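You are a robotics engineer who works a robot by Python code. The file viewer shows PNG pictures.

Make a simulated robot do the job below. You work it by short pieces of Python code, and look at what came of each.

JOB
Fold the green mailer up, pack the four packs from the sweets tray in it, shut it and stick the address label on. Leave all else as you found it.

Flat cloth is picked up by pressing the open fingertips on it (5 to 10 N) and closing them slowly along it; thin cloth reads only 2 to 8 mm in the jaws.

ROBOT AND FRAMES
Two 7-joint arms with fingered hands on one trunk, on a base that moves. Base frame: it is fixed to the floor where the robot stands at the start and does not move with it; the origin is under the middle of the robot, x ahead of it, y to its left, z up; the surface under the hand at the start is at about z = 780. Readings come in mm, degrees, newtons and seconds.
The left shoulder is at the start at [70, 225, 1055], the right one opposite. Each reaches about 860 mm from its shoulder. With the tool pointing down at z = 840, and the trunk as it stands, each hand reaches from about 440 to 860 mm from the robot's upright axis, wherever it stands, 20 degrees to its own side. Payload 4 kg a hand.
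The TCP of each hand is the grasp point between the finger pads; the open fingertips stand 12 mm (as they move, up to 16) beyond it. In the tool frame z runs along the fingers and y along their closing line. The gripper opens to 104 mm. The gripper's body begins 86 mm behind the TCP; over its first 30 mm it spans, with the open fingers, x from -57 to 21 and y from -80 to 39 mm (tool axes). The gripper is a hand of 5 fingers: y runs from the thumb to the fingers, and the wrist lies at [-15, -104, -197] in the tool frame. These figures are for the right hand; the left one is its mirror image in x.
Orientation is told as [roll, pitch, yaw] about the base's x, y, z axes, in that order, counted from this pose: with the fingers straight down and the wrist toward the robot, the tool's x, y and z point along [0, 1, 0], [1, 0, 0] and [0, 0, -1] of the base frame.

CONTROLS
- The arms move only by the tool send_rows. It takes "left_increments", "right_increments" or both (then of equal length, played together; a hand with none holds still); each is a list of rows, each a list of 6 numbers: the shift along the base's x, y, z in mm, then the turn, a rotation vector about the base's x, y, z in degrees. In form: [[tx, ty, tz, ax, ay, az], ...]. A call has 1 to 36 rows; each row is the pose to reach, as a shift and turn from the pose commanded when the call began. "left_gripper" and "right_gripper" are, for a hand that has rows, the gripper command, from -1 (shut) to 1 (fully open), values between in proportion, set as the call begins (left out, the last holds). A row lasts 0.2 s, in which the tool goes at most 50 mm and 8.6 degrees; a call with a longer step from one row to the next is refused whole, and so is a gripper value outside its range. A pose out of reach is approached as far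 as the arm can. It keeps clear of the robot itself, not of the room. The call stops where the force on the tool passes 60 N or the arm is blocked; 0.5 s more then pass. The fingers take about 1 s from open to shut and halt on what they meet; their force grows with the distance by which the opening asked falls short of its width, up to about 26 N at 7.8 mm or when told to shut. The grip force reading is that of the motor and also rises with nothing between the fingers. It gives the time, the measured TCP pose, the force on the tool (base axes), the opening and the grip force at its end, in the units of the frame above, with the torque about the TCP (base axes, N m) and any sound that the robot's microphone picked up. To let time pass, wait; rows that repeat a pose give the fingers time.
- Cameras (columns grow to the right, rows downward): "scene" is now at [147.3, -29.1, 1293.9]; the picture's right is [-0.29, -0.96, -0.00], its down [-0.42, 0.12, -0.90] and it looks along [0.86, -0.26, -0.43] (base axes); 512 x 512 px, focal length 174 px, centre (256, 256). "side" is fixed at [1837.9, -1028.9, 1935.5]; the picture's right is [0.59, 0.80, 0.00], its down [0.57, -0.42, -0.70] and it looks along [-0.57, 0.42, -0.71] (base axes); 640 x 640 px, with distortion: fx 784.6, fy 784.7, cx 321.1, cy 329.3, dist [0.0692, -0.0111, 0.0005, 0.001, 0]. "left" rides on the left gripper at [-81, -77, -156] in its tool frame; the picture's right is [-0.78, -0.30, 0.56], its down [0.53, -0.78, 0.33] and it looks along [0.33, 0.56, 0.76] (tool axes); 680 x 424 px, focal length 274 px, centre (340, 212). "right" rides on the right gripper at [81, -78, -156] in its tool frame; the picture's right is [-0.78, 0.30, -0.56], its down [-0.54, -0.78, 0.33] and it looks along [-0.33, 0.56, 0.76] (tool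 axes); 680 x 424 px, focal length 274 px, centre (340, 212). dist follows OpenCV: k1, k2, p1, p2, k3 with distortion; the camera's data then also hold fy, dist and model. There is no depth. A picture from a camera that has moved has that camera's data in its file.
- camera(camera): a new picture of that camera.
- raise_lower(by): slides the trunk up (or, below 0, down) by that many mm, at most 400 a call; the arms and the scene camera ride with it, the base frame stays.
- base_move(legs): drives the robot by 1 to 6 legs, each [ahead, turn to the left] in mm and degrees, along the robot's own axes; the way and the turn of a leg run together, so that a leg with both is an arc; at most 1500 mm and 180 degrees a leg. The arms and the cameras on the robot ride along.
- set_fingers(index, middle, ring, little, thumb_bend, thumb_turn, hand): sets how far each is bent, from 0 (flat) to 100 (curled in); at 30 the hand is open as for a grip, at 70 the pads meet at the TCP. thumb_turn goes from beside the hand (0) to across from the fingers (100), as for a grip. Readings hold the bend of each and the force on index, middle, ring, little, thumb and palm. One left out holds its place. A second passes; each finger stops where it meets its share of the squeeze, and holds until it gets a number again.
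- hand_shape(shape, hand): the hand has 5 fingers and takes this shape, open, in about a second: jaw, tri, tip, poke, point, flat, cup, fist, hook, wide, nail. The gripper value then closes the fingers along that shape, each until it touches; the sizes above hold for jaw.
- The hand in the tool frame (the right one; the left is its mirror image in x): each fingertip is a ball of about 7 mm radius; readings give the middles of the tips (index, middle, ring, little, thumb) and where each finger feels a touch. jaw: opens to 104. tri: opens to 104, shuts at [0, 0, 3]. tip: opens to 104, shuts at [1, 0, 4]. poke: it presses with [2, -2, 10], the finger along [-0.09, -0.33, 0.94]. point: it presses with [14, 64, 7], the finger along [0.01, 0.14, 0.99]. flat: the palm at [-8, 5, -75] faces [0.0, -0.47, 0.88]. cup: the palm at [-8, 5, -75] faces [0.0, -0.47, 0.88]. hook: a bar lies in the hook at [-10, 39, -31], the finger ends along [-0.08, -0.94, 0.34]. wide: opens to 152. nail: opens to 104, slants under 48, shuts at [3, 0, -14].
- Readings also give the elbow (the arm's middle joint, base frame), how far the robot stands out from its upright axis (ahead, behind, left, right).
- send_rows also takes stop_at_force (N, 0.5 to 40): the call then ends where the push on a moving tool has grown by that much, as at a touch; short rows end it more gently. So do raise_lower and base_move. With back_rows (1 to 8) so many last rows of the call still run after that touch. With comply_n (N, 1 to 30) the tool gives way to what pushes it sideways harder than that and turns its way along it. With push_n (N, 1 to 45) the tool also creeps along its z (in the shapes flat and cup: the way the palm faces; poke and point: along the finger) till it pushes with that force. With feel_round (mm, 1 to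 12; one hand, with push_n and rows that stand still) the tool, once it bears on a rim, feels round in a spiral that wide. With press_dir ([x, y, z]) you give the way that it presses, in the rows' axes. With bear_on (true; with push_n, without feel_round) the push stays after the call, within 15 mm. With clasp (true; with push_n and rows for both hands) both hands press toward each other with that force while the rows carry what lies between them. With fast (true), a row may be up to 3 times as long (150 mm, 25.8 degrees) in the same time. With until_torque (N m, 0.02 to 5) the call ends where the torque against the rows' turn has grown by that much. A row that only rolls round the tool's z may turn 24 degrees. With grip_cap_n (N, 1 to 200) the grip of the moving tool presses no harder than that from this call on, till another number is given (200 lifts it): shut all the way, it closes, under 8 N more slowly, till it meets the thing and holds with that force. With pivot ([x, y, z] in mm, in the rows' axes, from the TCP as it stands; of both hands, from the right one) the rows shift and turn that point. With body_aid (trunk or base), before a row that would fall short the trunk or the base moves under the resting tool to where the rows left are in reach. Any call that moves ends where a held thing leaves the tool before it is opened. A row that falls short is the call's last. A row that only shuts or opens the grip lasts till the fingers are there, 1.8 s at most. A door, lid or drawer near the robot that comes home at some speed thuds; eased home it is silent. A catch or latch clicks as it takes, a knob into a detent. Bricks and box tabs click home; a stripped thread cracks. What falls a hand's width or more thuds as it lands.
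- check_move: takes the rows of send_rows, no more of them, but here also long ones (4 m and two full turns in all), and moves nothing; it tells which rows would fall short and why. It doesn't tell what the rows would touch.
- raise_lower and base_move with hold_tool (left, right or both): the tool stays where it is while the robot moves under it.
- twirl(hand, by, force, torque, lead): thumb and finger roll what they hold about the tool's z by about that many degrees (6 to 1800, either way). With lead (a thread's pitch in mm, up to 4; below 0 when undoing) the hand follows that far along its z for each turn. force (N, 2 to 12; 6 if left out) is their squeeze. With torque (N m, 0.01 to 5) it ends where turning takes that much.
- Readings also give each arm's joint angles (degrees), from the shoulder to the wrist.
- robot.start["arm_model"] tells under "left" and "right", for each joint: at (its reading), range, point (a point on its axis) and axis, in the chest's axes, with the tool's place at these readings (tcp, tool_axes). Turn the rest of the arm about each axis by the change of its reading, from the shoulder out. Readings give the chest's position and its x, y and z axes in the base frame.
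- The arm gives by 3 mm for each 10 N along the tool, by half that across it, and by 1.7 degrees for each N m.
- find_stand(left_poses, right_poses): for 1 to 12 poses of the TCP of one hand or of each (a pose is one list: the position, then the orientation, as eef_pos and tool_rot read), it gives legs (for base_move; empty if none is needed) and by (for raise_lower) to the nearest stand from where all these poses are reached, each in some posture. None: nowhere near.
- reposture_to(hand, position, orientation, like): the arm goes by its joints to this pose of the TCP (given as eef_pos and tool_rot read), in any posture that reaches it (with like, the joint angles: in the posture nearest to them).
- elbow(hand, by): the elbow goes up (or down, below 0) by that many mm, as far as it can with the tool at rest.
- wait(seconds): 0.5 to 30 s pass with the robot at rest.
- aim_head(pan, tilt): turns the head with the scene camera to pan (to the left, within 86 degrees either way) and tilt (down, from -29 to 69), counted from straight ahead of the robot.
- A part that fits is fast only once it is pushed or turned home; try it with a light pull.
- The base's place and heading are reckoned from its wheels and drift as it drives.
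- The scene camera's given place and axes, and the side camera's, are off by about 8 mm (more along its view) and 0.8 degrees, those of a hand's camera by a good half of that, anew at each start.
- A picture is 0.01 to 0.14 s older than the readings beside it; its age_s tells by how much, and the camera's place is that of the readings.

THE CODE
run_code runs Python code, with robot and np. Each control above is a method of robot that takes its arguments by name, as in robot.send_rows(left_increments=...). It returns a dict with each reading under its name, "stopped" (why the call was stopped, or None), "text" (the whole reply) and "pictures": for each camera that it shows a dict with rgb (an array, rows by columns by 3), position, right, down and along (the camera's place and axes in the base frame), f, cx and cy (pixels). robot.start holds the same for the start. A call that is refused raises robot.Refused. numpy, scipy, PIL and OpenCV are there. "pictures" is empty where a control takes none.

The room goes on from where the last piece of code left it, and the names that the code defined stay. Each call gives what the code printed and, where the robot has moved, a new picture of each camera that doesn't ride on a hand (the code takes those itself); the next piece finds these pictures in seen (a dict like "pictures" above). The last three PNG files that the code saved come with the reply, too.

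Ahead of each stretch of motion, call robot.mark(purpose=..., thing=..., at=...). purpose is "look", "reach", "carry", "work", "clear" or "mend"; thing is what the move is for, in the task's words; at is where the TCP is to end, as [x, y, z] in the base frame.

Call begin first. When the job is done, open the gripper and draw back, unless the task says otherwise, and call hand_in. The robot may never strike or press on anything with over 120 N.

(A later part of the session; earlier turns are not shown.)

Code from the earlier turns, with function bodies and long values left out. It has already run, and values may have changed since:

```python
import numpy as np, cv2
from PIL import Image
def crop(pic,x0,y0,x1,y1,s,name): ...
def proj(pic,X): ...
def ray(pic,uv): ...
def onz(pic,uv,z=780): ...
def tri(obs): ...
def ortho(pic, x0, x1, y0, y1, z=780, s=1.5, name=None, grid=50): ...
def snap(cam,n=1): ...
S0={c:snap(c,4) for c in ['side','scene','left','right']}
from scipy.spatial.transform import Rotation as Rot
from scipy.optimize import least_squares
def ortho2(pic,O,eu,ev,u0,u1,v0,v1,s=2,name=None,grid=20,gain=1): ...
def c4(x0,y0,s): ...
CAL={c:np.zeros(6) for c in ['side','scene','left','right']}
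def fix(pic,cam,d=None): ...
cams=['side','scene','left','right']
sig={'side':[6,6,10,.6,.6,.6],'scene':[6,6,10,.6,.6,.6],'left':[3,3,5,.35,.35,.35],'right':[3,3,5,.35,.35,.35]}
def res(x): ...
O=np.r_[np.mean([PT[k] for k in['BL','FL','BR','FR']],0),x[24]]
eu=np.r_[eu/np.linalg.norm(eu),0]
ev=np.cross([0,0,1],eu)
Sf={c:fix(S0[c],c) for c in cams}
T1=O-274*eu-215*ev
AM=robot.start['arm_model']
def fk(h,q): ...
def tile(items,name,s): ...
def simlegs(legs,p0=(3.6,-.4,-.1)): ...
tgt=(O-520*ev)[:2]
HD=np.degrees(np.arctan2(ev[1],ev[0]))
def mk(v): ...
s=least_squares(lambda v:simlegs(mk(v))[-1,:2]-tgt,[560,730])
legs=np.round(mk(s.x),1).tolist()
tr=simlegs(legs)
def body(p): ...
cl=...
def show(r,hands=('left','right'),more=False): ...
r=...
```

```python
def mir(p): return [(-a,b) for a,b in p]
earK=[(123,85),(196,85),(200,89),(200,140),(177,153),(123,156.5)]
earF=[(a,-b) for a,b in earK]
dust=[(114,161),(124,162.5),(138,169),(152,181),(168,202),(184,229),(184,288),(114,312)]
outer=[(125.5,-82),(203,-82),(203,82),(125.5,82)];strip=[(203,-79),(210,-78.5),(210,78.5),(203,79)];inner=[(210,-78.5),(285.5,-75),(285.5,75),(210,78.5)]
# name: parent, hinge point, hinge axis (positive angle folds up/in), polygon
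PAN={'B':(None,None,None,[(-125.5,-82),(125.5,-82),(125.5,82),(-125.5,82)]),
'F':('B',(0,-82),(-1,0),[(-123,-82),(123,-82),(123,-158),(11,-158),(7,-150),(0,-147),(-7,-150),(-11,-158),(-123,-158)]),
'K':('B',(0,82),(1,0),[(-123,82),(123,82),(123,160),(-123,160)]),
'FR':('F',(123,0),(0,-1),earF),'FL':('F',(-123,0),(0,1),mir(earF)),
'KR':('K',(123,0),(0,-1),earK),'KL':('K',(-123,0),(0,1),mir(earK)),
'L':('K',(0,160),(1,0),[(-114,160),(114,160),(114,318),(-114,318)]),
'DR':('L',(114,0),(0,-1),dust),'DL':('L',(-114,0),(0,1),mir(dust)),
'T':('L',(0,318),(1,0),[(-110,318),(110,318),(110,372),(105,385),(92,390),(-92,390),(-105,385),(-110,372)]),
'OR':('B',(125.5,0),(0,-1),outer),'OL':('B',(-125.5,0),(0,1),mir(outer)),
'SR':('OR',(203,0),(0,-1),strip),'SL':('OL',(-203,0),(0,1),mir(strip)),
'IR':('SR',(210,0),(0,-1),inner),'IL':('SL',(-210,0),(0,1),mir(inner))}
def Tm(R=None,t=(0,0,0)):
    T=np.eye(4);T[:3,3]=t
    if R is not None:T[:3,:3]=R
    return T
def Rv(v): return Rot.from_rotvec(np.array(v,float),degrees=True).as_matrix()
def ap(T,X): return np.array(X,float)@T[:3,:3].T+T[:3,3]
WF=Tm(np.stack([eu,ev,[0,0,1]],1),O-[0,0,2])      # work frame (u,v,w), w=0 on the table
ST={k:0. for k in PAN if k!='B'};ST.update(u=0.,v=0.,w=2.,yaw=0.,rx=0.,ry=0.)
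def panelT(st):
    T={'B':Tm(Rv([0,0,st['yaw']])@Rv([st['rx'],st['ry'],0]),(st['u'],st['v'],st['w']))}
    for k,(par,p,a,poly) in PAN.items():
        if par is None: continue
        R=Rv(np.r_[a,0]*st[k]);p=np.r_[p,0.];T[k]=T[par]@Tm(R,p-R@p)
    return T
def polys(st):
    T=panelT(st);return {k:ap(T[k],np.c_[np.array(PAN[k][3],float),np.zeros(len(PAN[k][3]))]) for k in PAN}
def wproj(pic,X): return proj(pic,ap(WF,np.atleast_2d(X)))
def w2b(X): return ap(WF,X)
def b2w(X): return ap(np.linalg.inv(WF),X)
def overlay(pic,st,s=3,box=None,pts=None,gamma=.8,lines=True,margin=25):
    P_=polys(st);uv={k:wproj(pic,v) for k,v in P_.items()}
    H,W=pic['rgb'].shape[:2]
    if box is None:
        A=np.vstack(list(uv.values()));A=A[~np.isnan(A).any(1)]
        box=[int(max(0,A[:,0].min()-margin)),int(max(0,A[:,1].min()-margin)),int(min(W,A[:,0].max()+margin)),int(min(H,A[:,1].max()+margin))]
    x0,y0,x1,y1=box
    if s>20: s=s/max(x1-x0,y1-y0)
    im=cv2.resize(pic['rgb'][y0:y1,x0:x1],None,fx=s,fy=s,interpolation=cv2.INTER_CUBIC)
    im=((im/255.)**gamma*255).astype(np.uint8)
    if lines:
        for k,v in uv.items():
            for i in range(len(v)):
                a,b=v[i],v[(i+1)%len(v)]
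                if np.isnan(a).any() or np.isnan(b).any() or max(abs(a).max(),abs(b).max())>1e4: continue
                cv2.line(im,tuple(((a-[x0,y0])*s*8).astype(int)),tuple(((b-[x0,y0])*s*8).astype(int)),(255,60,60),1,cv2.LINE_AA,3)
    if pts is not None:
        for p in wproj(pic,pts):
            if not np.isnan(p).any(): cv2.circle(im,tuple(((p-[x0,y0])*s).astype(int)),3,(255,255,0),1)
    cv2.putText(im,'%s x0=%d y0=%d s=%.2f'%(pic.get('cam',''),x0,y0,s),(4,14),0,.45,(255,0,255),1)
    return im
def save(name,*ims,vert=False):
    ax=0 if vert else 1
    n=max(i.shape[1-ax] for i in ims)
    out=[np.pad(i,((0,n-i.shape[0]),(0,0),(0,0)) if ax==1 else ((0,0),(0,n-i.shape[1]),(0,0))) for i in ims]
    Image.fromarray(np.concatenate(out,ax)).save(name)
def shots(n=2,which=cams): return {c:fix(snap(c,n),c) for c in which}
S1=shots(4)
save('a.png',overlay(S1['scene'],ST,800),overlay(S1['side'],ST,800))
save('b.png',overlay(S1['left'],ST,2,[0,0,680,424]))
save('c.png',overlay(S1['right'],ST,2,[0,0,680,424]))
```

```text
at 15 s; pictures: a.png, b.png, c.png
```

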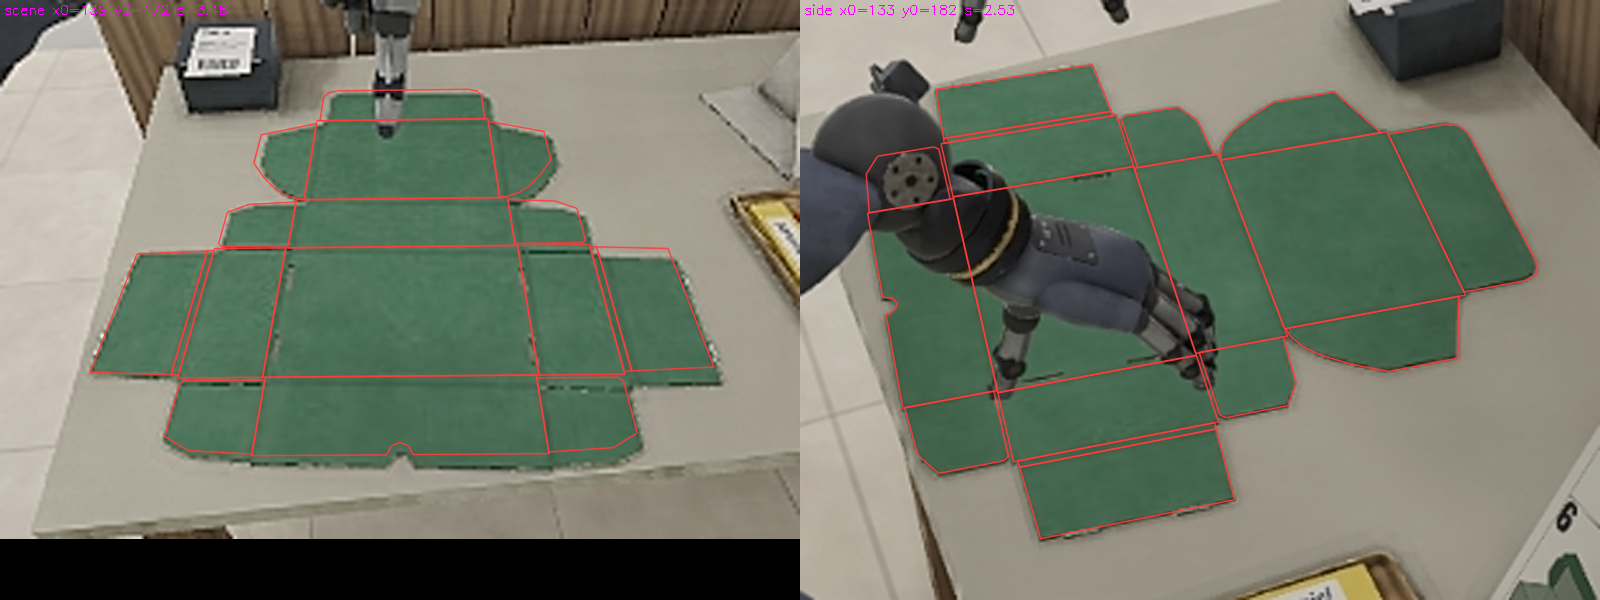

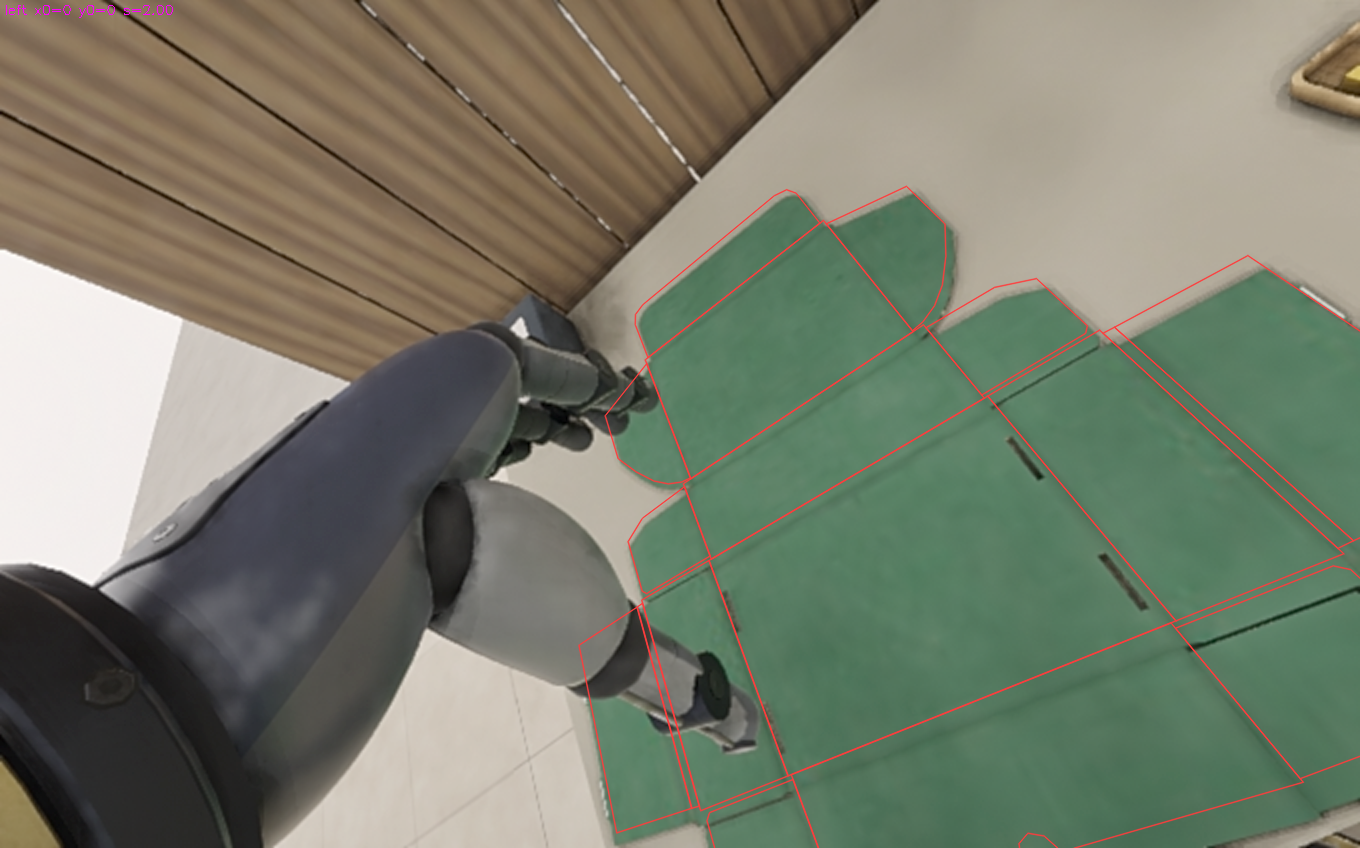

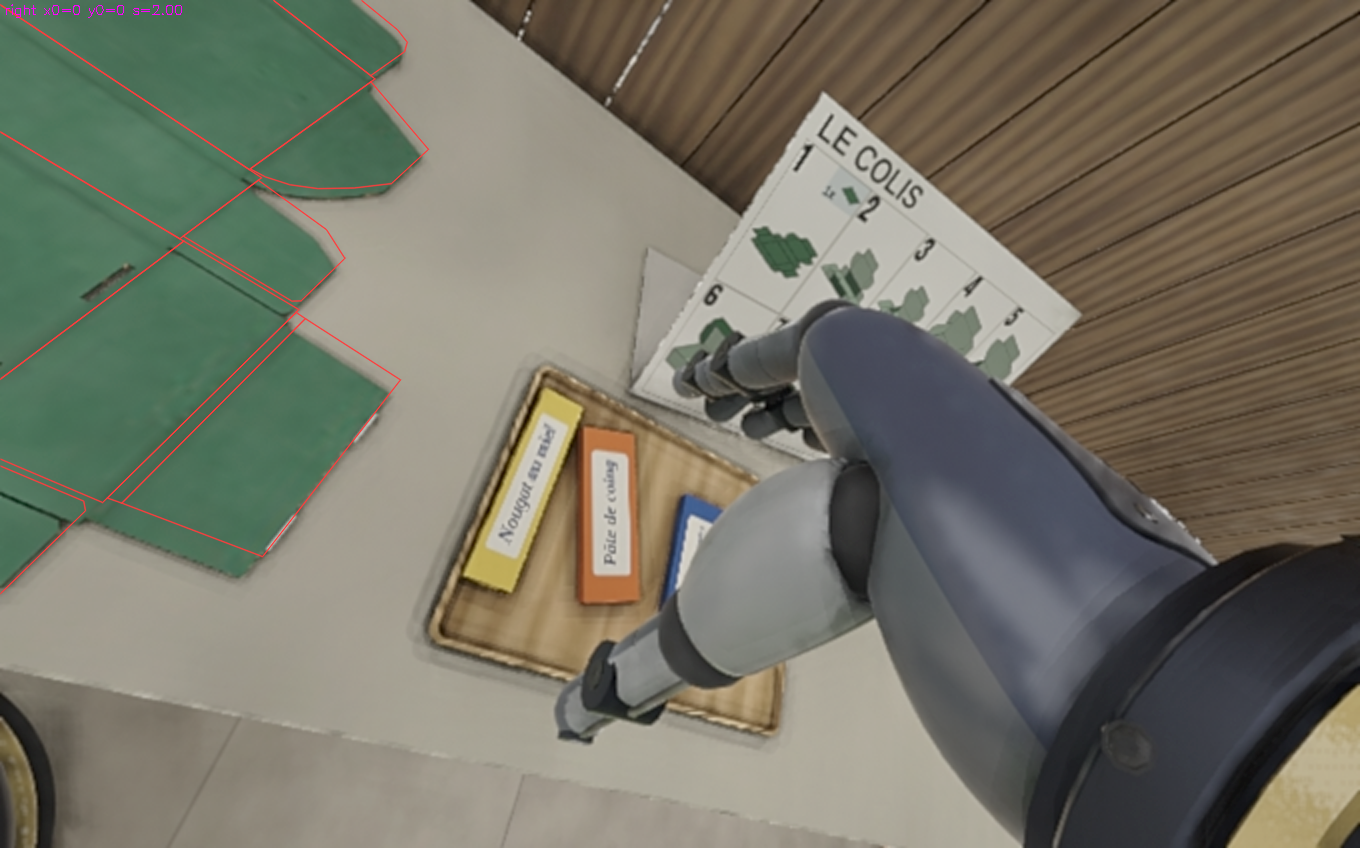

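```python
from scipy.ndimage import map_coordinates, gaussian_filter
from matplotlib.path import Path as MPath
```

```text
Traceback (most recent call last):
  File "code11", line 3, in <module>
    from matplotlib.path import Path as MPath
ModuleNotFoundError: No module named 'matplotlib'
at 15 s; pictures: none, as the robot has not moved
```

```python
from scipy.ndimage import map_coordinates, gaussian_filter
SAMP=[]
for k,(par,p,a,poly) in PAN.items():
    poly=np.array(poly,float);c=poly.mean(0)
    for i in range(len(poly)):
        A,B=poly[i],poly[(i+1)%len(poly)];Ln=np.linalg.norm(B-A);t=(B-A)/Ln;n=np.array([t[1],-t[0]])
        if n@(A-c)<0:n=-n
        m=int(Ln//9)
        for j in range(m):
            q=A+t*Ln*(j+.5)/m
            if k[0]=='I' and abs(q[0])>285 and 24<abs(q[1])<63: continue
            SAMP.append((k,q,t,n))
SK=np.array([s[0] for s in SAMP]);SQ=np.array([np.r_[s[1],0] for s in SAMP]);STt=np.array([np.r_[s[2],0] for s in SAMP]);SN=np.array([np.r_[s[3],0] for s in SAMP])
def sampW(st,off=None):
    T=panelT(st);X=np.zeros_like(SQ);Q=SQ if off is None else SQ+off
    for k in PAN: m=SK==k;X[m]=ap(T[k],Q[m])
    return X
def edges(pic,st,W=None,rng=5):
    W=WF if W is None else W
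    pr=lambda X:proj(pic,ap(W,X))
    im=pic['rgb'].astype(float);g=(im[...,1]-(im[...,0]+im[...,2])/2)/(im.mean(2)+10);H,Wd=g.shape
    lum=im.mean(2)
    p=pr(sampW(st));t=pr(sampW(st,STt))-p;o=pr(sampW(st,SN))-p
    t/=np.linalg.norm(t,axis=1)[:,None]+1e-9;n=np.c_[t[:,1],-t[:,0]];n*=np.sign((n*o).sum(1))[:,None]
    mask=np.zeros((H*2,Wd*2),np.uint8)
    for k,v in polys(st).items():
        uv=pr(v)
        if not np.isnan(uv).any() and abs(uv).max()<2e4: cv2.fillPoly(mask,[np.round(uv*2-.5).astype(np.int32)],1)
    out=[];ss=np.arange(-rng-3,rng+3.01,.25)
    for i in range(len(p)):
        if np.isnan(p[i]).any() or not(rng+4<p[i,0]<Wd-rng-4 and rng+4<p[i,1]<H-rng-4):continue
        if any(mask[int((p[i,1]+d*n[i,1])*2),int((p[i,0]+d*n[i,0])*2)] for d in(1.5,2.5,3.5)):continue
        q=p[i]+ss[:,None]*n[i]-.5
        gv=np.mean([map_coordinates(g,(q+e*t[i]).T[::-1],order=1) for e in(-1,0,1)],0);lv=map_coordinates(lum,q.T[::-1],order=1)
        best=None
        for j in range(12,len(ss)-13):
            if gv[j]>.17>=gv[j+1] and gv[j-10]>.22 and gv[j+11]<.1 and lv[j+12]>115:
                d=ss[j]+.25*(gv[j]-.17)/(gv[j]-gv[j+1])
                if best is None or abs(d)<abs(best):best=d
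        if best is not None: out.append((i,*(p[i]+best*n[i]),*n[i]))
    return np.array(out).reshape(-1,5)
def eres(pic,X,E):
    if len(E)==0:return np.zeros(0)
    return np.nan_to_num(((proj(pic,X[E[:,0].astype(int)])-E[:,1:3])*E[:,3:5]).sum(1))
WF0=WF.copy()
# x: cal(24), side2(6), pose0(3), pose1(3), z, grow per cam(4)
def unpack(x):
    W0=WF0@Tm(Rv([0,0,x[32]]),(x[30],x[31],x[36]));W1=WF0@Tm(Rv([0,0,x[35]]),(x[33],x[34],x[36]))
    V=[(fix(S0[c],c,x[6*i:6*i+6]),W0,i) for i,c in enumerate(cams)]+[(fix(S1[c],c,x[6*i:6*i+6]),W1,i) for i,c in enumerate(cams) if c!='side']
    return V,W0,W1
x=np.r_[np.concatenate([CAL[c] for c in cams]),np.zeros(6),0,0,0,3,-10,-.8,0,np.zeros(4)]
Xs=sampW(ST)
for rng in(8,4,2):
    V,_,_=unpack(x);EE=[edges(p,ST,W,rng) for p,W,i in V]
    def f(x):
        V,_,_=unpack(x);r=[(eres(p,ap(W,Xs),E)+x[37+i])/.8 for (p,W,i),E in zip(V,EE)]
        return np.r_[np.concatenate(r),np.concatenate([x[6*i:6*i+6]/sig[c] for i,c in enumerate(cams)]),x[24:30],x[36]/4,x[37:]/.5]
    s=least_squares(f,x,loss='soft_l1');x=s.x
    print([len(E) for E in EE],np.sqrt(np.mean(s.fun**2))*.8)
print(x[:24].reshape(4,6).round(2),x[30:].round(2))
for i,c in enumerate(cams):CAL[c]=x[6*i:6*i+6].copy()
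_,W0,W1=unpack(x);WF=W1.copy();print(WF.round(3))
# carry the side camera over into the present readings' frame
def side_to(Wold,Wnew):
    p=fix(S0['side'],'side',CALside0);D=Wnew@np.linalg.inv(Wold)
    pos=ap(D,p['position']);A=D[:3,:3]@np.stack([p['right'],p['down'],p['along']],1)
    return np.r_[p['A0'].T@(pos-p['pos0']),Rot.from_matrix(p['A0'].T@A).as_rotvec(degrees=True)]
CALside0=CAL['side'].copy();CAL['side']=side_to(W0,W1)
S1={c:fix(S1[c],c) for c in cams}
save('a.png',overlay(S1['scene'],ST,800),overlay(S1['side'],ST,800))
save('b.png',overlay(S1['left'],ST,2,[280,80,680,424]),overlay(S1['right'],ST,2,[0,0,300,424]))
```

```text
[174, 197, 85, 155, 189, 116, 47] 0.3471727599709755
[171, 199, 87, 158, 188, 116, 49] 0.3318767730976873
[171, 198, 87, 158, 187, 118, 50] 0.3229424599970767
[[ 1.03 -4.39 -2.06 -0.23 -0.88 -0.09]
 [-4.3  -3.15  4.66 -0.03 -0.75 -0.81]
 [ 0.29 -0.38 -1.25  0.3  -0.26  0.07]
 [ 3.75  0.96  3.07 -0.3   0.61 -0.7 ]] [  1.4   -4.18   0.14   4.44 -10.68  -0.53   1.69   0.21   0.15  -0.06
   0.11]
[[ 9.29000e-01  3.69000e-01  0.00000e+00  7.10299e+02]
 [-3.69000e-01  9.29000e-01  0.00000e+00 -4.55508e+02]
 [ 0.00000e+00  0.00000e+00  1.00000e+00  7.83324e+02]
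 [ 0.00000e+00  0.00000e+00  0.00000e+00  1.00000e+00]]
at 15 s; pictures: a.png, b.png
```

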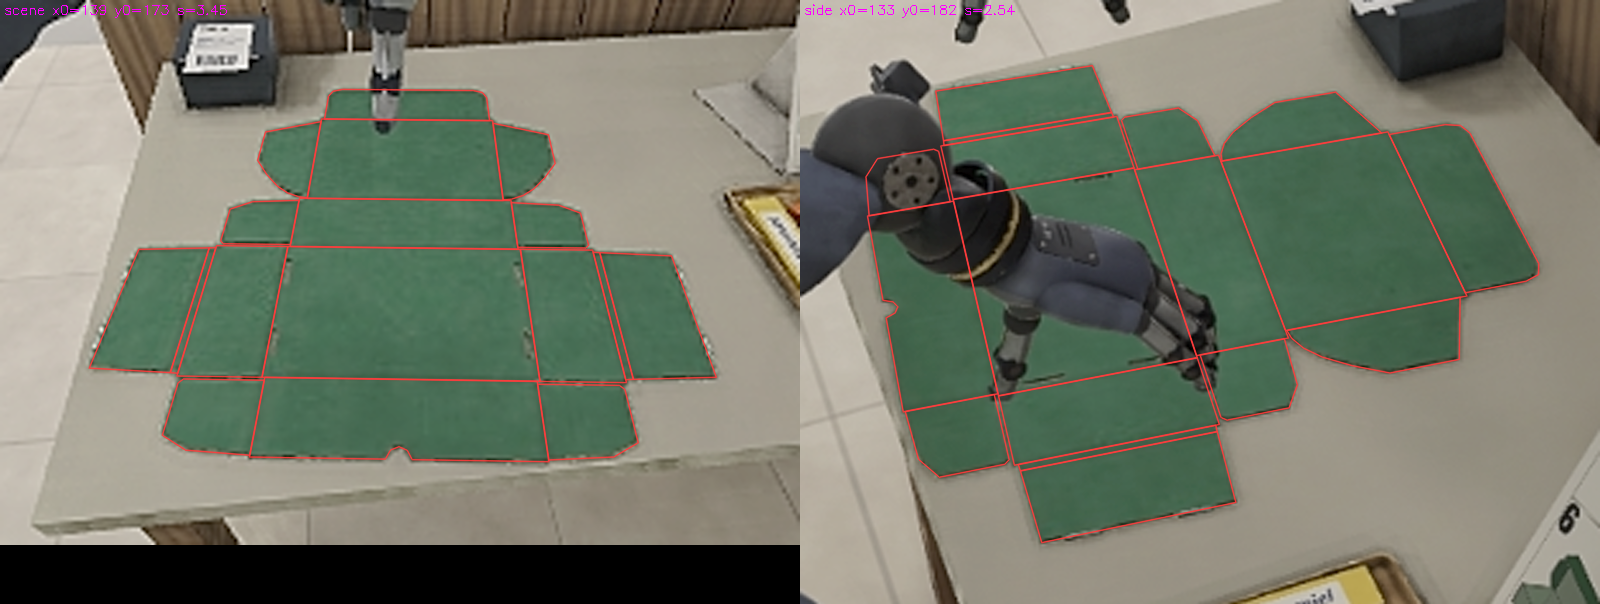

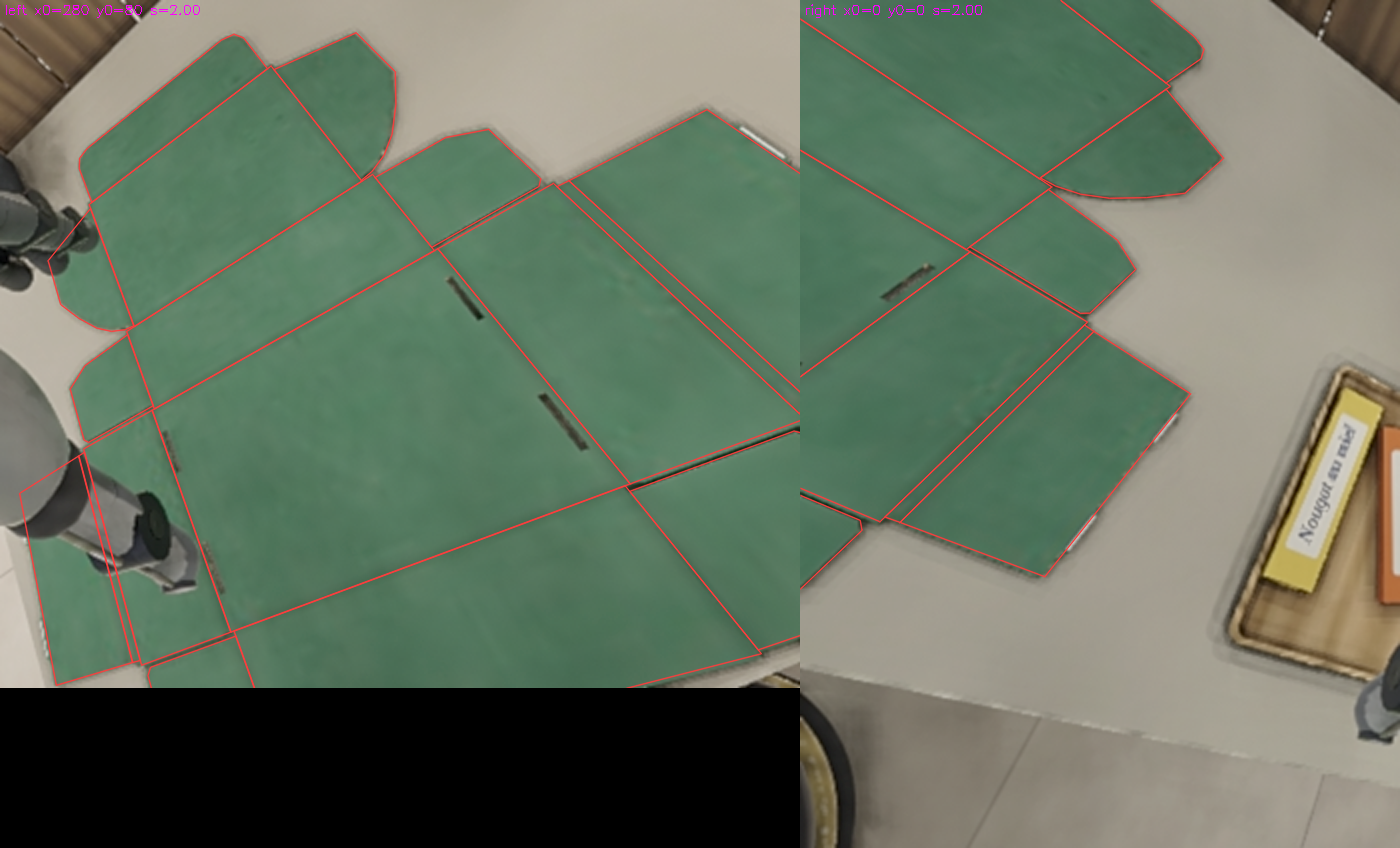

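```python
from scipy.spatial.transform import Slerp
R0=np.array([[0,1,0],[1,0,0],[0,0,-1.]]).T
RW0=np.array([[-1,0,0],[0,1,0],[0,0,-1.]]).T
def ori(yaw=0,pitch=0,roll=0):
    # work frame; yaw to the left, pitch>0 lifts the fingers' direction ahead (wrist sinks), roll about the hand's heading
    return Rv([0,0,yaw])@Rv([0,roll,0])@Rv([pitch,0,0])@RW0
LAST={}
def upd(r):
    LAST.update({k:v for k,v in r.items() if k!='pictures'});return r
upd(S1['side']['r']);upd(r)
def meas(h):
    R=Rot.from_euler('xyz',LAST[h+'_tool_rot'],degrees=True).as_matrix()@R0
    return b2w(LAST[h+'_eef_pos']),WF[:3,:3].T@R
CMD={h:meas(h) for h in('left','right')}
def sync(*hs):
    for h in hs or('left','right'):CMD[h]=meas(h)
def tips(h):
    p,R=meas(h);return p+np.array(LAST[h+'_fingertips'])@R.T
def at(pt,R,tool): return (np.array(pt,float)-R@np.array(tool,float),R)
def ang(Ra,Rb): return np.degrees(Rot.from_matrix(Rb@Ra.T).magnitude())
def path(start,keys,step=35,rstep=7,tool=(0,0,0),smooth=0):
    # rows through the key poses; the tool point moves on straight lines, corners rounded by 'smooth' mm
    tool=np.array(tool,float);ks=[start]+list(keys);P_=[];Rs=[]
    for a,b in zip(ks[:-1],ks[1:]):
        pa,pb=a[0]+a[1]@tool,b[0]+b[1]@tool;n=max(1,int(max(np.linalg.norm(pb-pa),ang(a[1],b[1])*3)))
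        sl=Slerp([0,1],Rot.from_matrix([a[1],b[1]]))
        t=np.arange(n)/n;P_+=list(pa+(pb-pa)*t[:,None]);Rs+=list(sl(t).as_matrix())
    P_.append(ks[-1][0]+ks[-1][1]@tool);Rs.append(ks[-1][1]);P_=np.array(P_);Rs=np.array(Rs)
    if smooth:
        k=int(smooth);Q=P_.copy();RR=Rs.copy()
        for i in range(len(P_)):
            m=min(k,i,len(P_)-1-i);Q[i]=P_[i-m:i+m+1].mean(0);U,_,Vt=np.linalg.svd(Rs[i-m:i+m+1].mean(0));RR[i]=U@Vt
        P_,Rs=Q,RR
    C=P_-Rs@tool
    da=np.degrees((Rot.from_matrix(Rs[1:])*Rot.from_matrix(Rs[:-1]).inv()).magnitude())
    c=np.r_[0,np.cumsum(np.maximum(np.maximum(np.linalg.norm(np.diff(C,axis=0),axis=1),np.linalg.norm(np.diff(P_,axis=0),axis=1))/step,da/rstep)+1e-9)]
    n=max(1,int(np.ceil(c[-1]-1e-6)));f=np.interp(np.arange(1,n+1)*c[-1]/n,c,np.arange(len(c)))
    sl=Slerp(np.arange(len(c)),Rot.from_matrix(Rs));Ro=sl(np.clip(f,0,len(c)-1)).as_matrix()
    return [(np.array([np.interp(x,np.arange(len(c)),P_[:,j]) for j in range(3)])-R@tool,R) for x,R in zip(f,Ro)]
def resample(start,rows,n):
    if len(rows)==n:return rows
    ks=[start]+rows;f=np.arange(1,n+1)*len(rows)/n;sl=Slerp(np.arange(len(ks)),Rot.from_matrix([k[1] for k in ks]));A=np.array([k[0] for k in ks])
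    return [(np.array([np.interp(x,np.arange(len(ks)),A[:,j]) for j in range(3)]),sl(min(x,len(rows))).as_matrix()) for x in f]
def incs(h,rows):
    p0,Ra=CMD[h];W=WF[:3,:3]
    return [np.r_[W@(p-p0),W@Rot.from_matrix(R@Ra.T).as_rotvec(degrees=True)].round(3).tolist() for p,R in rows]
def rep(hs=('left','right')):
    print('t',LAST['clock'],'stopped:',LAST.get('stopped'))
    std=('clock','left_','right_','trunk travel','robot x','stands out','chest','head pan')
    for l in LAST['text'].split('\n'):
        if not l.startswith(std) or 'touch' in l or 'mean' in l:print('  !',l)
    for h in hs:
        p,R=meas(h);print(' ',h,'tcp',p.round(1),'err',(p-CMD[h][0]).round(1),round(ang(R,CMD[h][1]),1),'F',(WF[:3,:3].T@np.array(LAST[h+'_contact_force'])).round(1),'gap',LAST[h+'_finger_gap'],'fing',LAST[h+'_finger forces'],'q',np.round(LAST[h+'_joint angles']).astype(int).tolist())
def go(left=None,right=None,lg=None,rg=None,quiet=False,**kw):
    rows={h:v for h,v in(('left',left),('right',right)) if v}
    n=max(len(v) for v in rows.values());rows={h:resample(CMD[h],v,n) for h,v in rows.items()}
    for i in range(0,n,36):
        a={h+'_increments':incs(h,v[i:i+36]) for h,v in rows.items()}
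        if i==0:
            if lg is not None:a['left_gripper']=lg
            if rg is not None:a['right_gripper']=rg
        r=upd(robot.send_rows(**a,**kw))
        for h,v in rows.items():
            CMD[h]=v[i:i+36][-1]
            if r['stopped'] or 'push_n' in kw or 'comply_n' in kw:sync(h)
        if r['stopped']:break
    if not quiet:rep(tuple(rows))
    return r
def chk(left=None,right=None):
    rows={h:v for h,v in(('left',left),('right',right)) if v}
    n=min(36,max(len(v) for v in rows.values()));rows={h:resample(CMD[h],v,n) for h,v in rows.items()}
    r=robot.check_move(**{h+'_increments':incs(h,v) for h,v in rows.items()});print('check:',r['text']);return r
def mark(p,thing,w): robot.mark(purpose=p,thing=thing,at=w2b(np.array(w,float)).round(0).tolist())
def grip(gap): return float(np.clip(gap/52-1,-1,1))
print(CMD, b2w(LAST['chest position']))
for yaw,pit in((0,10),(25,15),(40,15),(55,15)):
    k=[at((60,-215,60),ori(yaw,pit),(0,-10,3)),at((60,-205,-14),ori(yaw,pit),(0,-10,3))]
    print(yaw,pit);chk(right=path(CMD['right'],k))
for yaw in(-90,-70):
    chk(left=path(CMD['left'],[(np.array([-55,5,13.]),ori(yaw)),(np.array([-85,-37,13.]),ori(yaw))]))
```

```text
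{'left': (array([ -4.1337505 ,   3.63981922, 253.97623111]), array([[-9.99998159e-01,  7.94730150e-04,  1.74671488e-03],
       [ 7.97776320e-04,  9.99998161e-01,  1.74393809e-03],
       [-1.74532571e-03,  1.74532837e-03, -9.99996954e-01]])), 'right': (array([400.73815787, -32.94074682, 281.17623111]), array([[-9.99999548e-01, -9.50597665e-04,  0.00000000e+00],
       [-9.50597665e-04,  9.99999548e-01,  0.00000000e+00],
       [ 0.00000000e+00,  0.00000000e+00, -1.00000000e+00]]))} [  12.38674605 -505.71082935  272.37623111]
0 10
check: right hand would fall short: row 6, 7, 8, 9, 10, 11, 12, 13, 14, 15 (row 6: joint 4 at its end (1 is at the shoulder); short by 16.0 mm and 0.0 degrees; the last pose is in reach with the trunk moved by 150.0 mm; with body_aid the robot looks for a place from which the rows are in reach)
right fingertips at the last pose, as now bent (base frame): [[709.0, -604.0, 782.0], [725.0, -609.0, 781.0], [741.0, -616.0, 785.0], [753.0, -627.0, 803.0], [672.0, -713.0, 762.0]]
25 15
check: right hand would fall short: row 6, 7, 8, 9, 10, 11, 12, 13, 14, 15 (row 6: joint 4 at its end (1 is at the shoulder); short by 13.0 mm and 1.0 degrees; the last pose is in reach with the trunk moved by 100.0 mm; with body_aid the robot looks for a place from which the rows are in reach)
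right fingertips at the last pose, as now bent (base frame): [[680.0, -603.0, 788.0], [697.0, -601.0, 787.0], [714.0, -601.0, 791.0], [729.0, -607.0, 809.0], [693.0, -716.0, 758.0]]
40 15
check: right hand would fall short: row 6, 7, 8, 9, 10, 11, 12, 13, 14, 15 (row 6: joint 4 at its end (1 is at the shoulder); short by 4.0 mm and 0.0 degrees; the last pose is in reach with the trunk moved by 100.0 mm; with body_aid the robot looks for a place from which the rows are in reach)
right fingertips at the last pose, as now bent (base frame): [[663.0, -608.0, 788.0], [679.0, -602.0, 787.0], [696.0, -597.0, 791.0], [712.0, -599.0, 808.0], [705.0, -714.0, 758.0]]
55 15
check: right hand would fall short: row 7, 8, 9, 10, 11, 12, 13, 14, 15 (row 7: joint 4 at its end (1 is at the shoulder); short by 22.0 mm and 3.0 degrees; the last pose is in reach with the trunk moved by 50.0 mm; with body_aid the robot looks for a place from which the rows are in reach)
right fingertips at the last pose, as now bent (base frame): [[649.0, -617.0, 788.0], [662.0, -607.0, 787.0], [677.0, -598.0, 791.0], [693.0, -596.0, 809.0], [716.0, -708.0, 758.0]]
check: every row is in reach
left fingertips at the last pose, as now bent (base frame): [[668.0, -485.0, 794.0], [675.0, -470.0, 793.0], [683.0, -455.0, 797.0], [685.0, -440.0, 816.0], [562.0, -437.0, 796.0]]
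check: every row is in reach
left fingertips at the last pose, as now bent (base frame): [[674.0, -466.0, 794.0], [676.0, -449.0, 793.0], [677.0, -432.0, 797.0], [675.0, -417.0, 816.0], [557.0, -457.0, 796.0]]
at 15 s; pictures: scene, side
```

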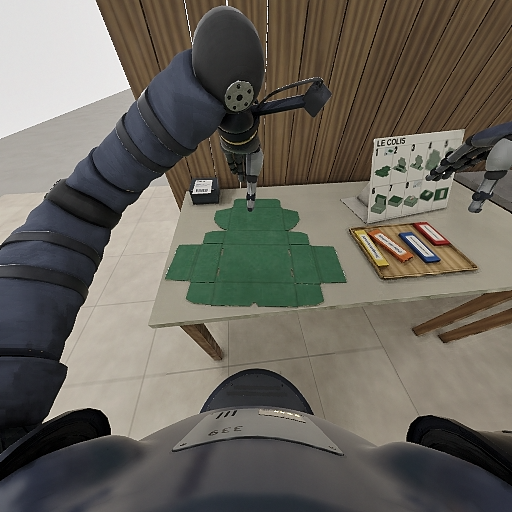

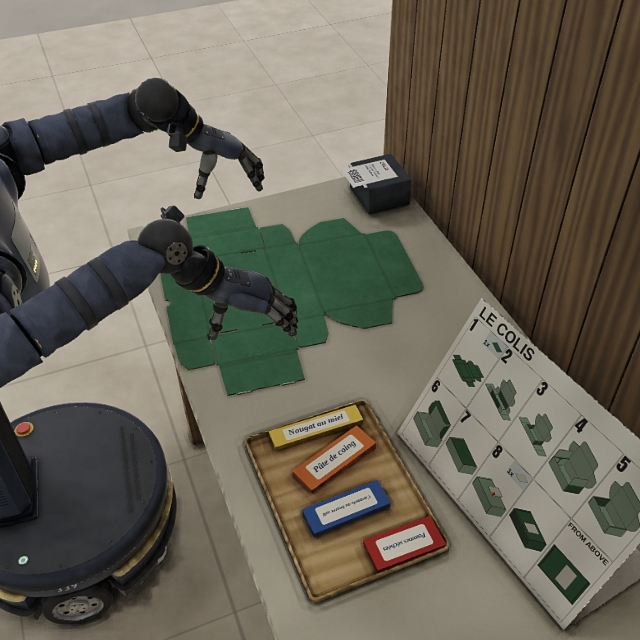

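```python
mark('reach','green mailer',(-55,5,24))
r=upd(robot.raise_lower(by=170,hold_tool='both'));rep();sync()
RL=ori(-80,1);RR=ori(30,15)
L=path(CMD['left'],[(np.array([-55,5,70.]),RL),(np.array([-55,5,24.]),RL)],smooth=25)
Rr=path(CMD['right'],[(np.array([160,-190,140.]),ori(22,11)),(np.array([78,-222,62.]),RR)],smooth=40)
c=chk(L,Rr)
if 'every row' in c['text']:
    go(L,Rr);print(LAST['left_elbow'],LAST['right_elbow'])
    S2=shots(2)
    save('a.png',overlay(S2['left'],ST,1.5,[0,0,680,424]),overlay(S2['right'],ST,1.5,[0,0,680,424]),vert=True)
```

```text
t 18.1 stopped: None
  left tcp [ -4.7   3.6 254.2] err [-0.5  0.   0.2] 0.2 F [-0.5  0.4 -1. ] gap 103.8 fing [0.1, 0.1, 0.0, 0.0, 0.0, 0.0] q [74, 21, -71, 113, 43, -103, 78]
  right tcp [400.9 -33.2 281.8] err [ 0.2 -0.2  0.6] 0.0 F [-0.1 -0.  -0.7] gap 103.4 fing [0.1, 0.0, 0.0, 0.0, 0.1, 0.0] q [-3, 103, 3, 121, 77, -52, 41]
check: right hand would fall short: row 5, 6, 7, 8, 9, 10, 11, 12, 13 (row 5: joint 4 at its end (1 is at the shoulder); short by 23.0 mm and 2.0 degrees; another posture of the arm reaches the last pose; with body_aid the robot looks for a place from which the rows are in reach)
left fingertips at the last pose, as now bent (base frame): [[716.0, -448.0, 806.0], [720.0, -432.0, 805.0], [725.0, -416.0, 809.0], [725.0, -400.0, 828.0], [603.0, -419.0, 805.0]]
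right fingertips at the last pose, as now bent (base frame): [[686.0, -635.0, 857.0], [703.0, -632.0, 857.0], [720.0, -630.0, 861.0], [735.0, -635.0, 878.0], [708.0, -746.0, 828.0]]
at 18 s; pictures: scene, side
```

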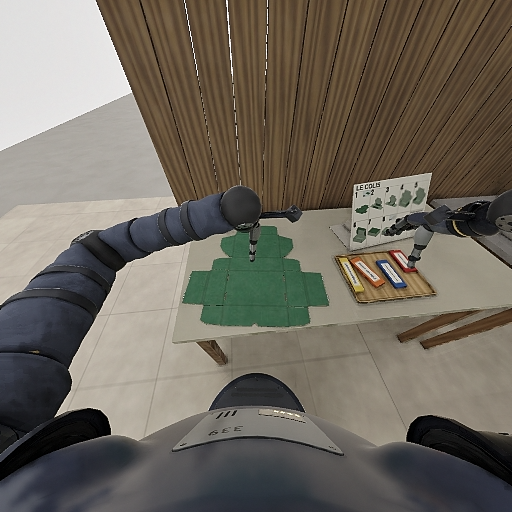

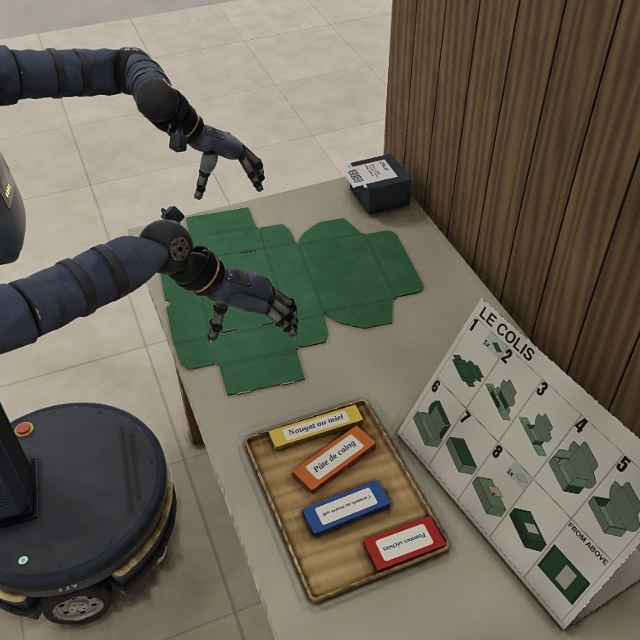

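```python
def wrist(h,pose): return pose[0]+pose[1]@np.array([-15 if h=='right' else 15,-104,-197.])
def shoulder(h):
    C=np.array(LAST['chest axes']);return b2w(np.array(LAST['chest position'])+70*C[0]+(225 if h=='left' else -225)*C[1])
def dws(h,rows): return np.round([np.linalg.norm(wrist(h,p)-shoulder(h)) for p in rows]).astype(int)
print(dws('right',Rr),shoulder('right'))
Rr=path(CMD['right'],[(np.array([190,-120,85.]),ori(20,10)),(np.array([78,-215,45.]),RR)],smooth=40)
print(dws('right',Rr));c=chk(L,Rr)
q=np.array(LAST['right_joint angles']);q[3]=144;p,R,pts,_=fk('right',q);print(np.linalg.norm(pts[5]-pts[1]))
```

```text
[322 294 268 244 223 205 190 181 178 185 201 221 244] [ 237.65818515 -436.14100229  441.13973111]
[327 307 289 275 264 258 257 259 259 255 254 256 262]
check: right hand would fall short: row 9, 10, 11, 12, 13 (row 9: joint 1, 2 at its end (1 is at the shoulder); short by 28.0 mm and 2.0 degrees; another posture of the arm reaches the last pose; with body_aid the robot looks for a place from which the rows are in reach)
left fingertips at the last pose, as now bent (base frame): [[716.0, -448.0, 806.0], [720.0, -432.0, 805.0], [725.0, -416.0, 809.0], [725.0, -400.0, 828.0], [603.0, -419.0, 805.0]]
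right fingertips at the last pose, as now bent (base frame): [[689.0, -629.0, 840.0], [705.0, -625.0, 840.0], [722.0, -624.0, 844.0], [738.0, -628.0, 861.0], [711.0, -740.0, 811.0]]
236.6612612848487
at 18 s; pictures: scene, side
```

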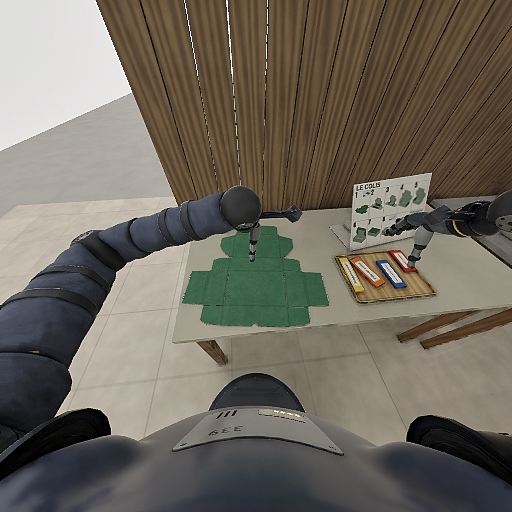

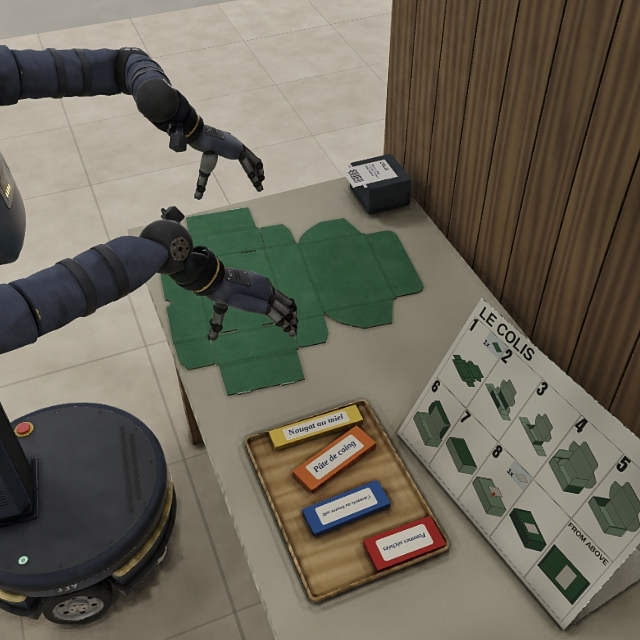

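```python
def chestT():
    C=np.array(LAST['chest axes']);U,_,Vt=np.linalg.svd(C.T);return np.linalg.inv(WF)@Tm(U@Vt,LAST['chest position'])
def ik(h,pose,q0,CT=None,elbow=None):
    CT=chestT() if CT is None else CT
    Ci=np.linalg.inv(CT);p=ap(Ci,pose[0]);R=Ci[:3,:3]@pose[1];lo,hi=np.array(AM[h]['range']).T
    def f(q):
        pp,RR_,pts,_=fk(h,q);r=np.r_[pp-p,Rot.from_matrix(RR_@R.T).as_rotvec(degrees=True)*3,(q-q0)*.003]
        return r if elbow is None else np.r_[r,(ap(CT,pts[3])[2]-elbow)*.05]
    s=least_squares(f,np.clip(q0,lo+.1,hi-.1),bounds=(lo,hi),max_nfev=60);return s.x,np.linalg.norm(s.fun[:6]),ap(CT,fk(h,s.x)[2][3])
q0=np.array(LAST['right_joint angles']);print(q0,b2w(LAST['right_elbow']))
for e in(420,370,320,270,220,170):
    q,er,el=ik('right',Rr[-1],np.array([-20,60,-20,135,40,-20,40.]),elbow=e);print(e,q.round(),round(er,1),el.round())
for yaw,pit,pt in((30,15,(78,-215,45)),(55,15,(78,-215,45)),(70,15,(78,-215,45)),(10,10,(78,-215,45)),(30,15,(60,-205,20))):
    rows=path(CMD['right'],[(np.array([200,-100,85.]),ori(yaw*.6,10)),(np.array(pt,float),ori(yaw,pit))],smooth=40);print(yaw,dws('right',rows));chk(right=rows)
```

```text
[ -3.4 102.9   2.7 121.4  77.4 -52.3  40.7] [ 559.52298286 -410.9235498   514.47623111]
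420 [  75.   25. -147.  139.  -21.  -87.  117.] 0.4 [ 369. -148.  347.]
370 [  75.   25. -147.  139.  -21.  -87.  117.] 0.1 [ 369. -148.  347.]
320 [  67.   34. -138.  139.  -24.  -83.  107.] 0.0 [ 411. -183.  320.]
270 [  47.   46. -116.  139.  -26.  -74.   88.] 0.0 [ 462. -265.  270.]
220 [ 15.  49. -81. 139. -25. -64.  65.] 0.0 [ 475. -376.  220.]
170 [-29.  27. -34. 139. -10. -50.  17.] 0.0 [ 376. -565.  170.]
30 [330 312 296 284 275 270 270 272 271 266 260 257 258 262]
check: right hand would fall short: row 9, 10, 11, 12, 13, 14 (row 9: joint 1, 2 at its end (1 is at the shoulder); short by 15.0 mm and 1.0 degrees; another posture of the arm reaches the last pose; with body_aid the robot looks for a place from which the rows are in reach)
right fingertips at the last pose, as now bent (base frame): [[689.0, -629.0, 840.0], [705.0, -625.0, 840.0], [722.0, -624.0, 844.0], [738.0, -628.0, 861.0], [711.0, -740.0, 811.0]]
55 [332 317 304 294 288 285 286 290 290 285 280 276 275 276]
check: right hand would fall short: row 10, 11, 12, 13, 14 (row 10: joint 1, 2 at its end (1 is at the shoulder); short by 23.0 mm and 3.0 degrees; another posture of the arm reaches the last pose; with body_aid the robot looks for a place from which the rows are in reach)
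right fingertips at the last pose, as now bent (base frame): [[667.0, -640.0, 840.0], [680.0, -630.0, 840.0], [695.0, -621.0, 844.0], [711.0, -619.0, 861.0], [734.0, -731.0, 811.0]]
70 [334 320 309 301 297 296 298 303 305 302 298 296 295 297]
check: right hand would fall short: row 10, 11, 12, 13, 14 (row 10: joint 1, 2 at its end (1 is at the shoulder); short by 9.0 mm and 1.0 degrees; another posture of the arm reaches the last pose; with body_aid the robot looks for a place from which the rows are in reach)
right fingertips at the last pose, as now bent (base frame): [[656.0, -651.0, 840.0], [667.0, -637.0, 840.0], [679.0, -625.0, 844.0], [694.0, -619.0, 861.0], [745.0, -722.0, 811.0]]
10 [328 308 291 278 268 262 261 264 264 260 256 256 260 267]
check: right hand would fall short: row 9, 10, 11, 12, 13, 14 (row 9: joint 1, 2 at its end (1 is at the shoulder); short by 31.0 mm and 1.0 degrees; another posture of the arm reaches the last pose; with body_aid the robot looks for a place from which the rows are in reach)
right fingertips at the last pose, as now bent (base frame): [[709.0, -626.0, 835.0], [725.0, -629.0, 835.0], [742.0, -633.0, 839.0], [756.0, -641.0, 857.0], [691.0, -741.0, 816.0]]
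30 [329 311 295 283 274 270 270 273 273 271 272 276 283 293]
check: right hand would fall short: row 9, 10, 11, 12, 13, 14 (row 9: joint 1, 2 at its end (1 is at the shoulder); short by 25.0 mm and 2.0 degrees; another posture of the arm reaches the last pose; with body_aid the robot looks for a place from which the rows are in reach)
right fingertips at the last pose, as now bent (base frame): [[676.0, -613.0, 815.0], [692.0, -609.0, 815.0], [709.0, -608.0, 819.0], [725.0, -612.0, 836.0], [698.0, -724.0, 786.0]]
at 18 s; pictures: scene, side
```

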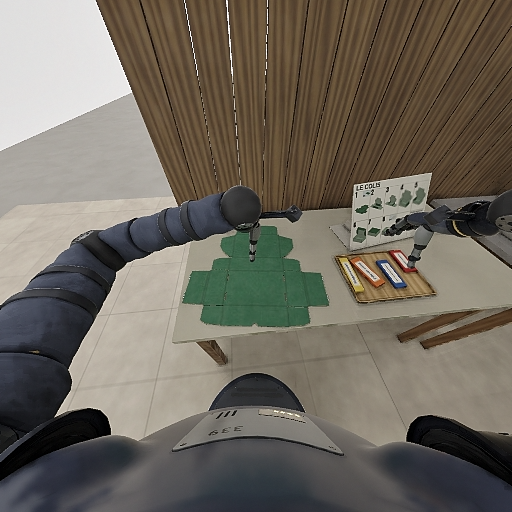

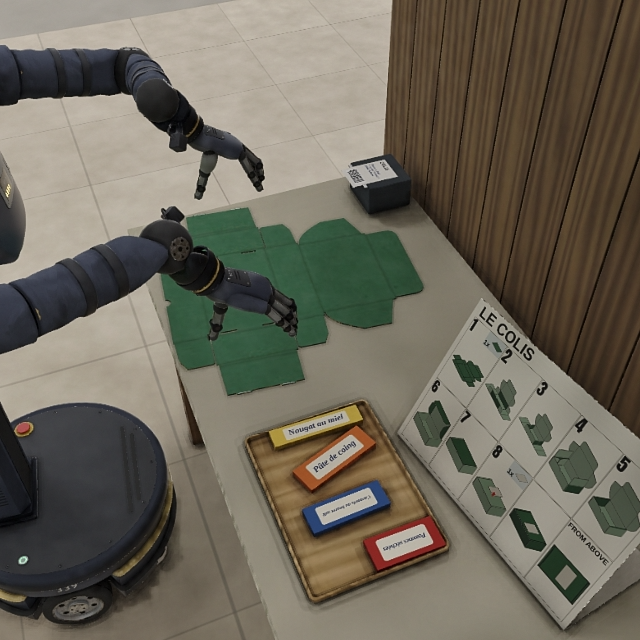

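```python
def eulerB(R): return Rot.from_matrix(WF[:3,:3]@R@R0.T).as_euler('xyz',degrees=True).tolist()
def simjoint(h,qa,qb,n=8):
    CT=chestT()
    for t in np.linspace(0,1,n+1):
        p,R,pts,_=fk(h,qa+(qb-qa)*t);Rw=CT[:3,:3]@R;pw=ap(CT,p)
        low=min((pw+Rw@np.array(x))[2] for x in((0,-66,9),(0,66,10),(-45,60,-12),(45,60,-12)))
        print(round(t,2),'tcp',pw.round(),'low',round(low),'wrist',ap(CT,pts[5]).round(),'elbow',ap(CT,pts[3]).round())
RR=ori(40,15)
goal=(np.array([90,-190,55.]),RR)
qg,er,el=ik('right',goal,np.array([15,49,-81,139,-25,-64,65.]),elbow=240);print(qg.round(),er,el,dws('right',[goal]))
simjoint('right',q0,qg)
```

```text
[ 11.  54. -67. 138.  -7. -49.  49.] 0.0004400344165773911 [ 495.39701867 -387.6593642   240.08133077] [266]
0.0 tcp [400. -35. 281.] low 271 wrist [ 415. -139.  479.] elbow [ 559. -412.  515.]
0.12 tcp [404. -49. 224.] low 213 wrist [ 415. -149.  424.] elbow [ 565. -415.  478.]
0.25 tcp [393. -66. 171.] low 158 wrist [ 404. -162.  372.] elbow [ 568. -417.  441.]
0.38 tcp [366. -83. 124.] low 111 wrist [ 383. -178.  326.] elbow [ 565. -417.  404.]
0.5 tcp [ 327. -101.   86.] low 74 wrist [ 353. -196.  287.] elbow [ 559. -414.  367.]
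0.62 tcp [ 276. -120.   59.] low 50 wrist [ 317. -217.  256.] elbow [ 549. -410.  332.]
0.75 tcp [ 217. -140.   44.] low 31 wrist [ 278. -241.  234.] elbow [ 534. -404.  299.]
0.88 tcp [ 154. -163.   43.] low 24 wrist [ 237. -268.  222.] elbow [ 516. -396.  268.]
1.0 tcp [  90. -190.   55.] low 29 wrist [ 199. -297.  218.] elbow [ 495. -388.  240.]
at 18 s; pictures: none, as the robot has not moved
```

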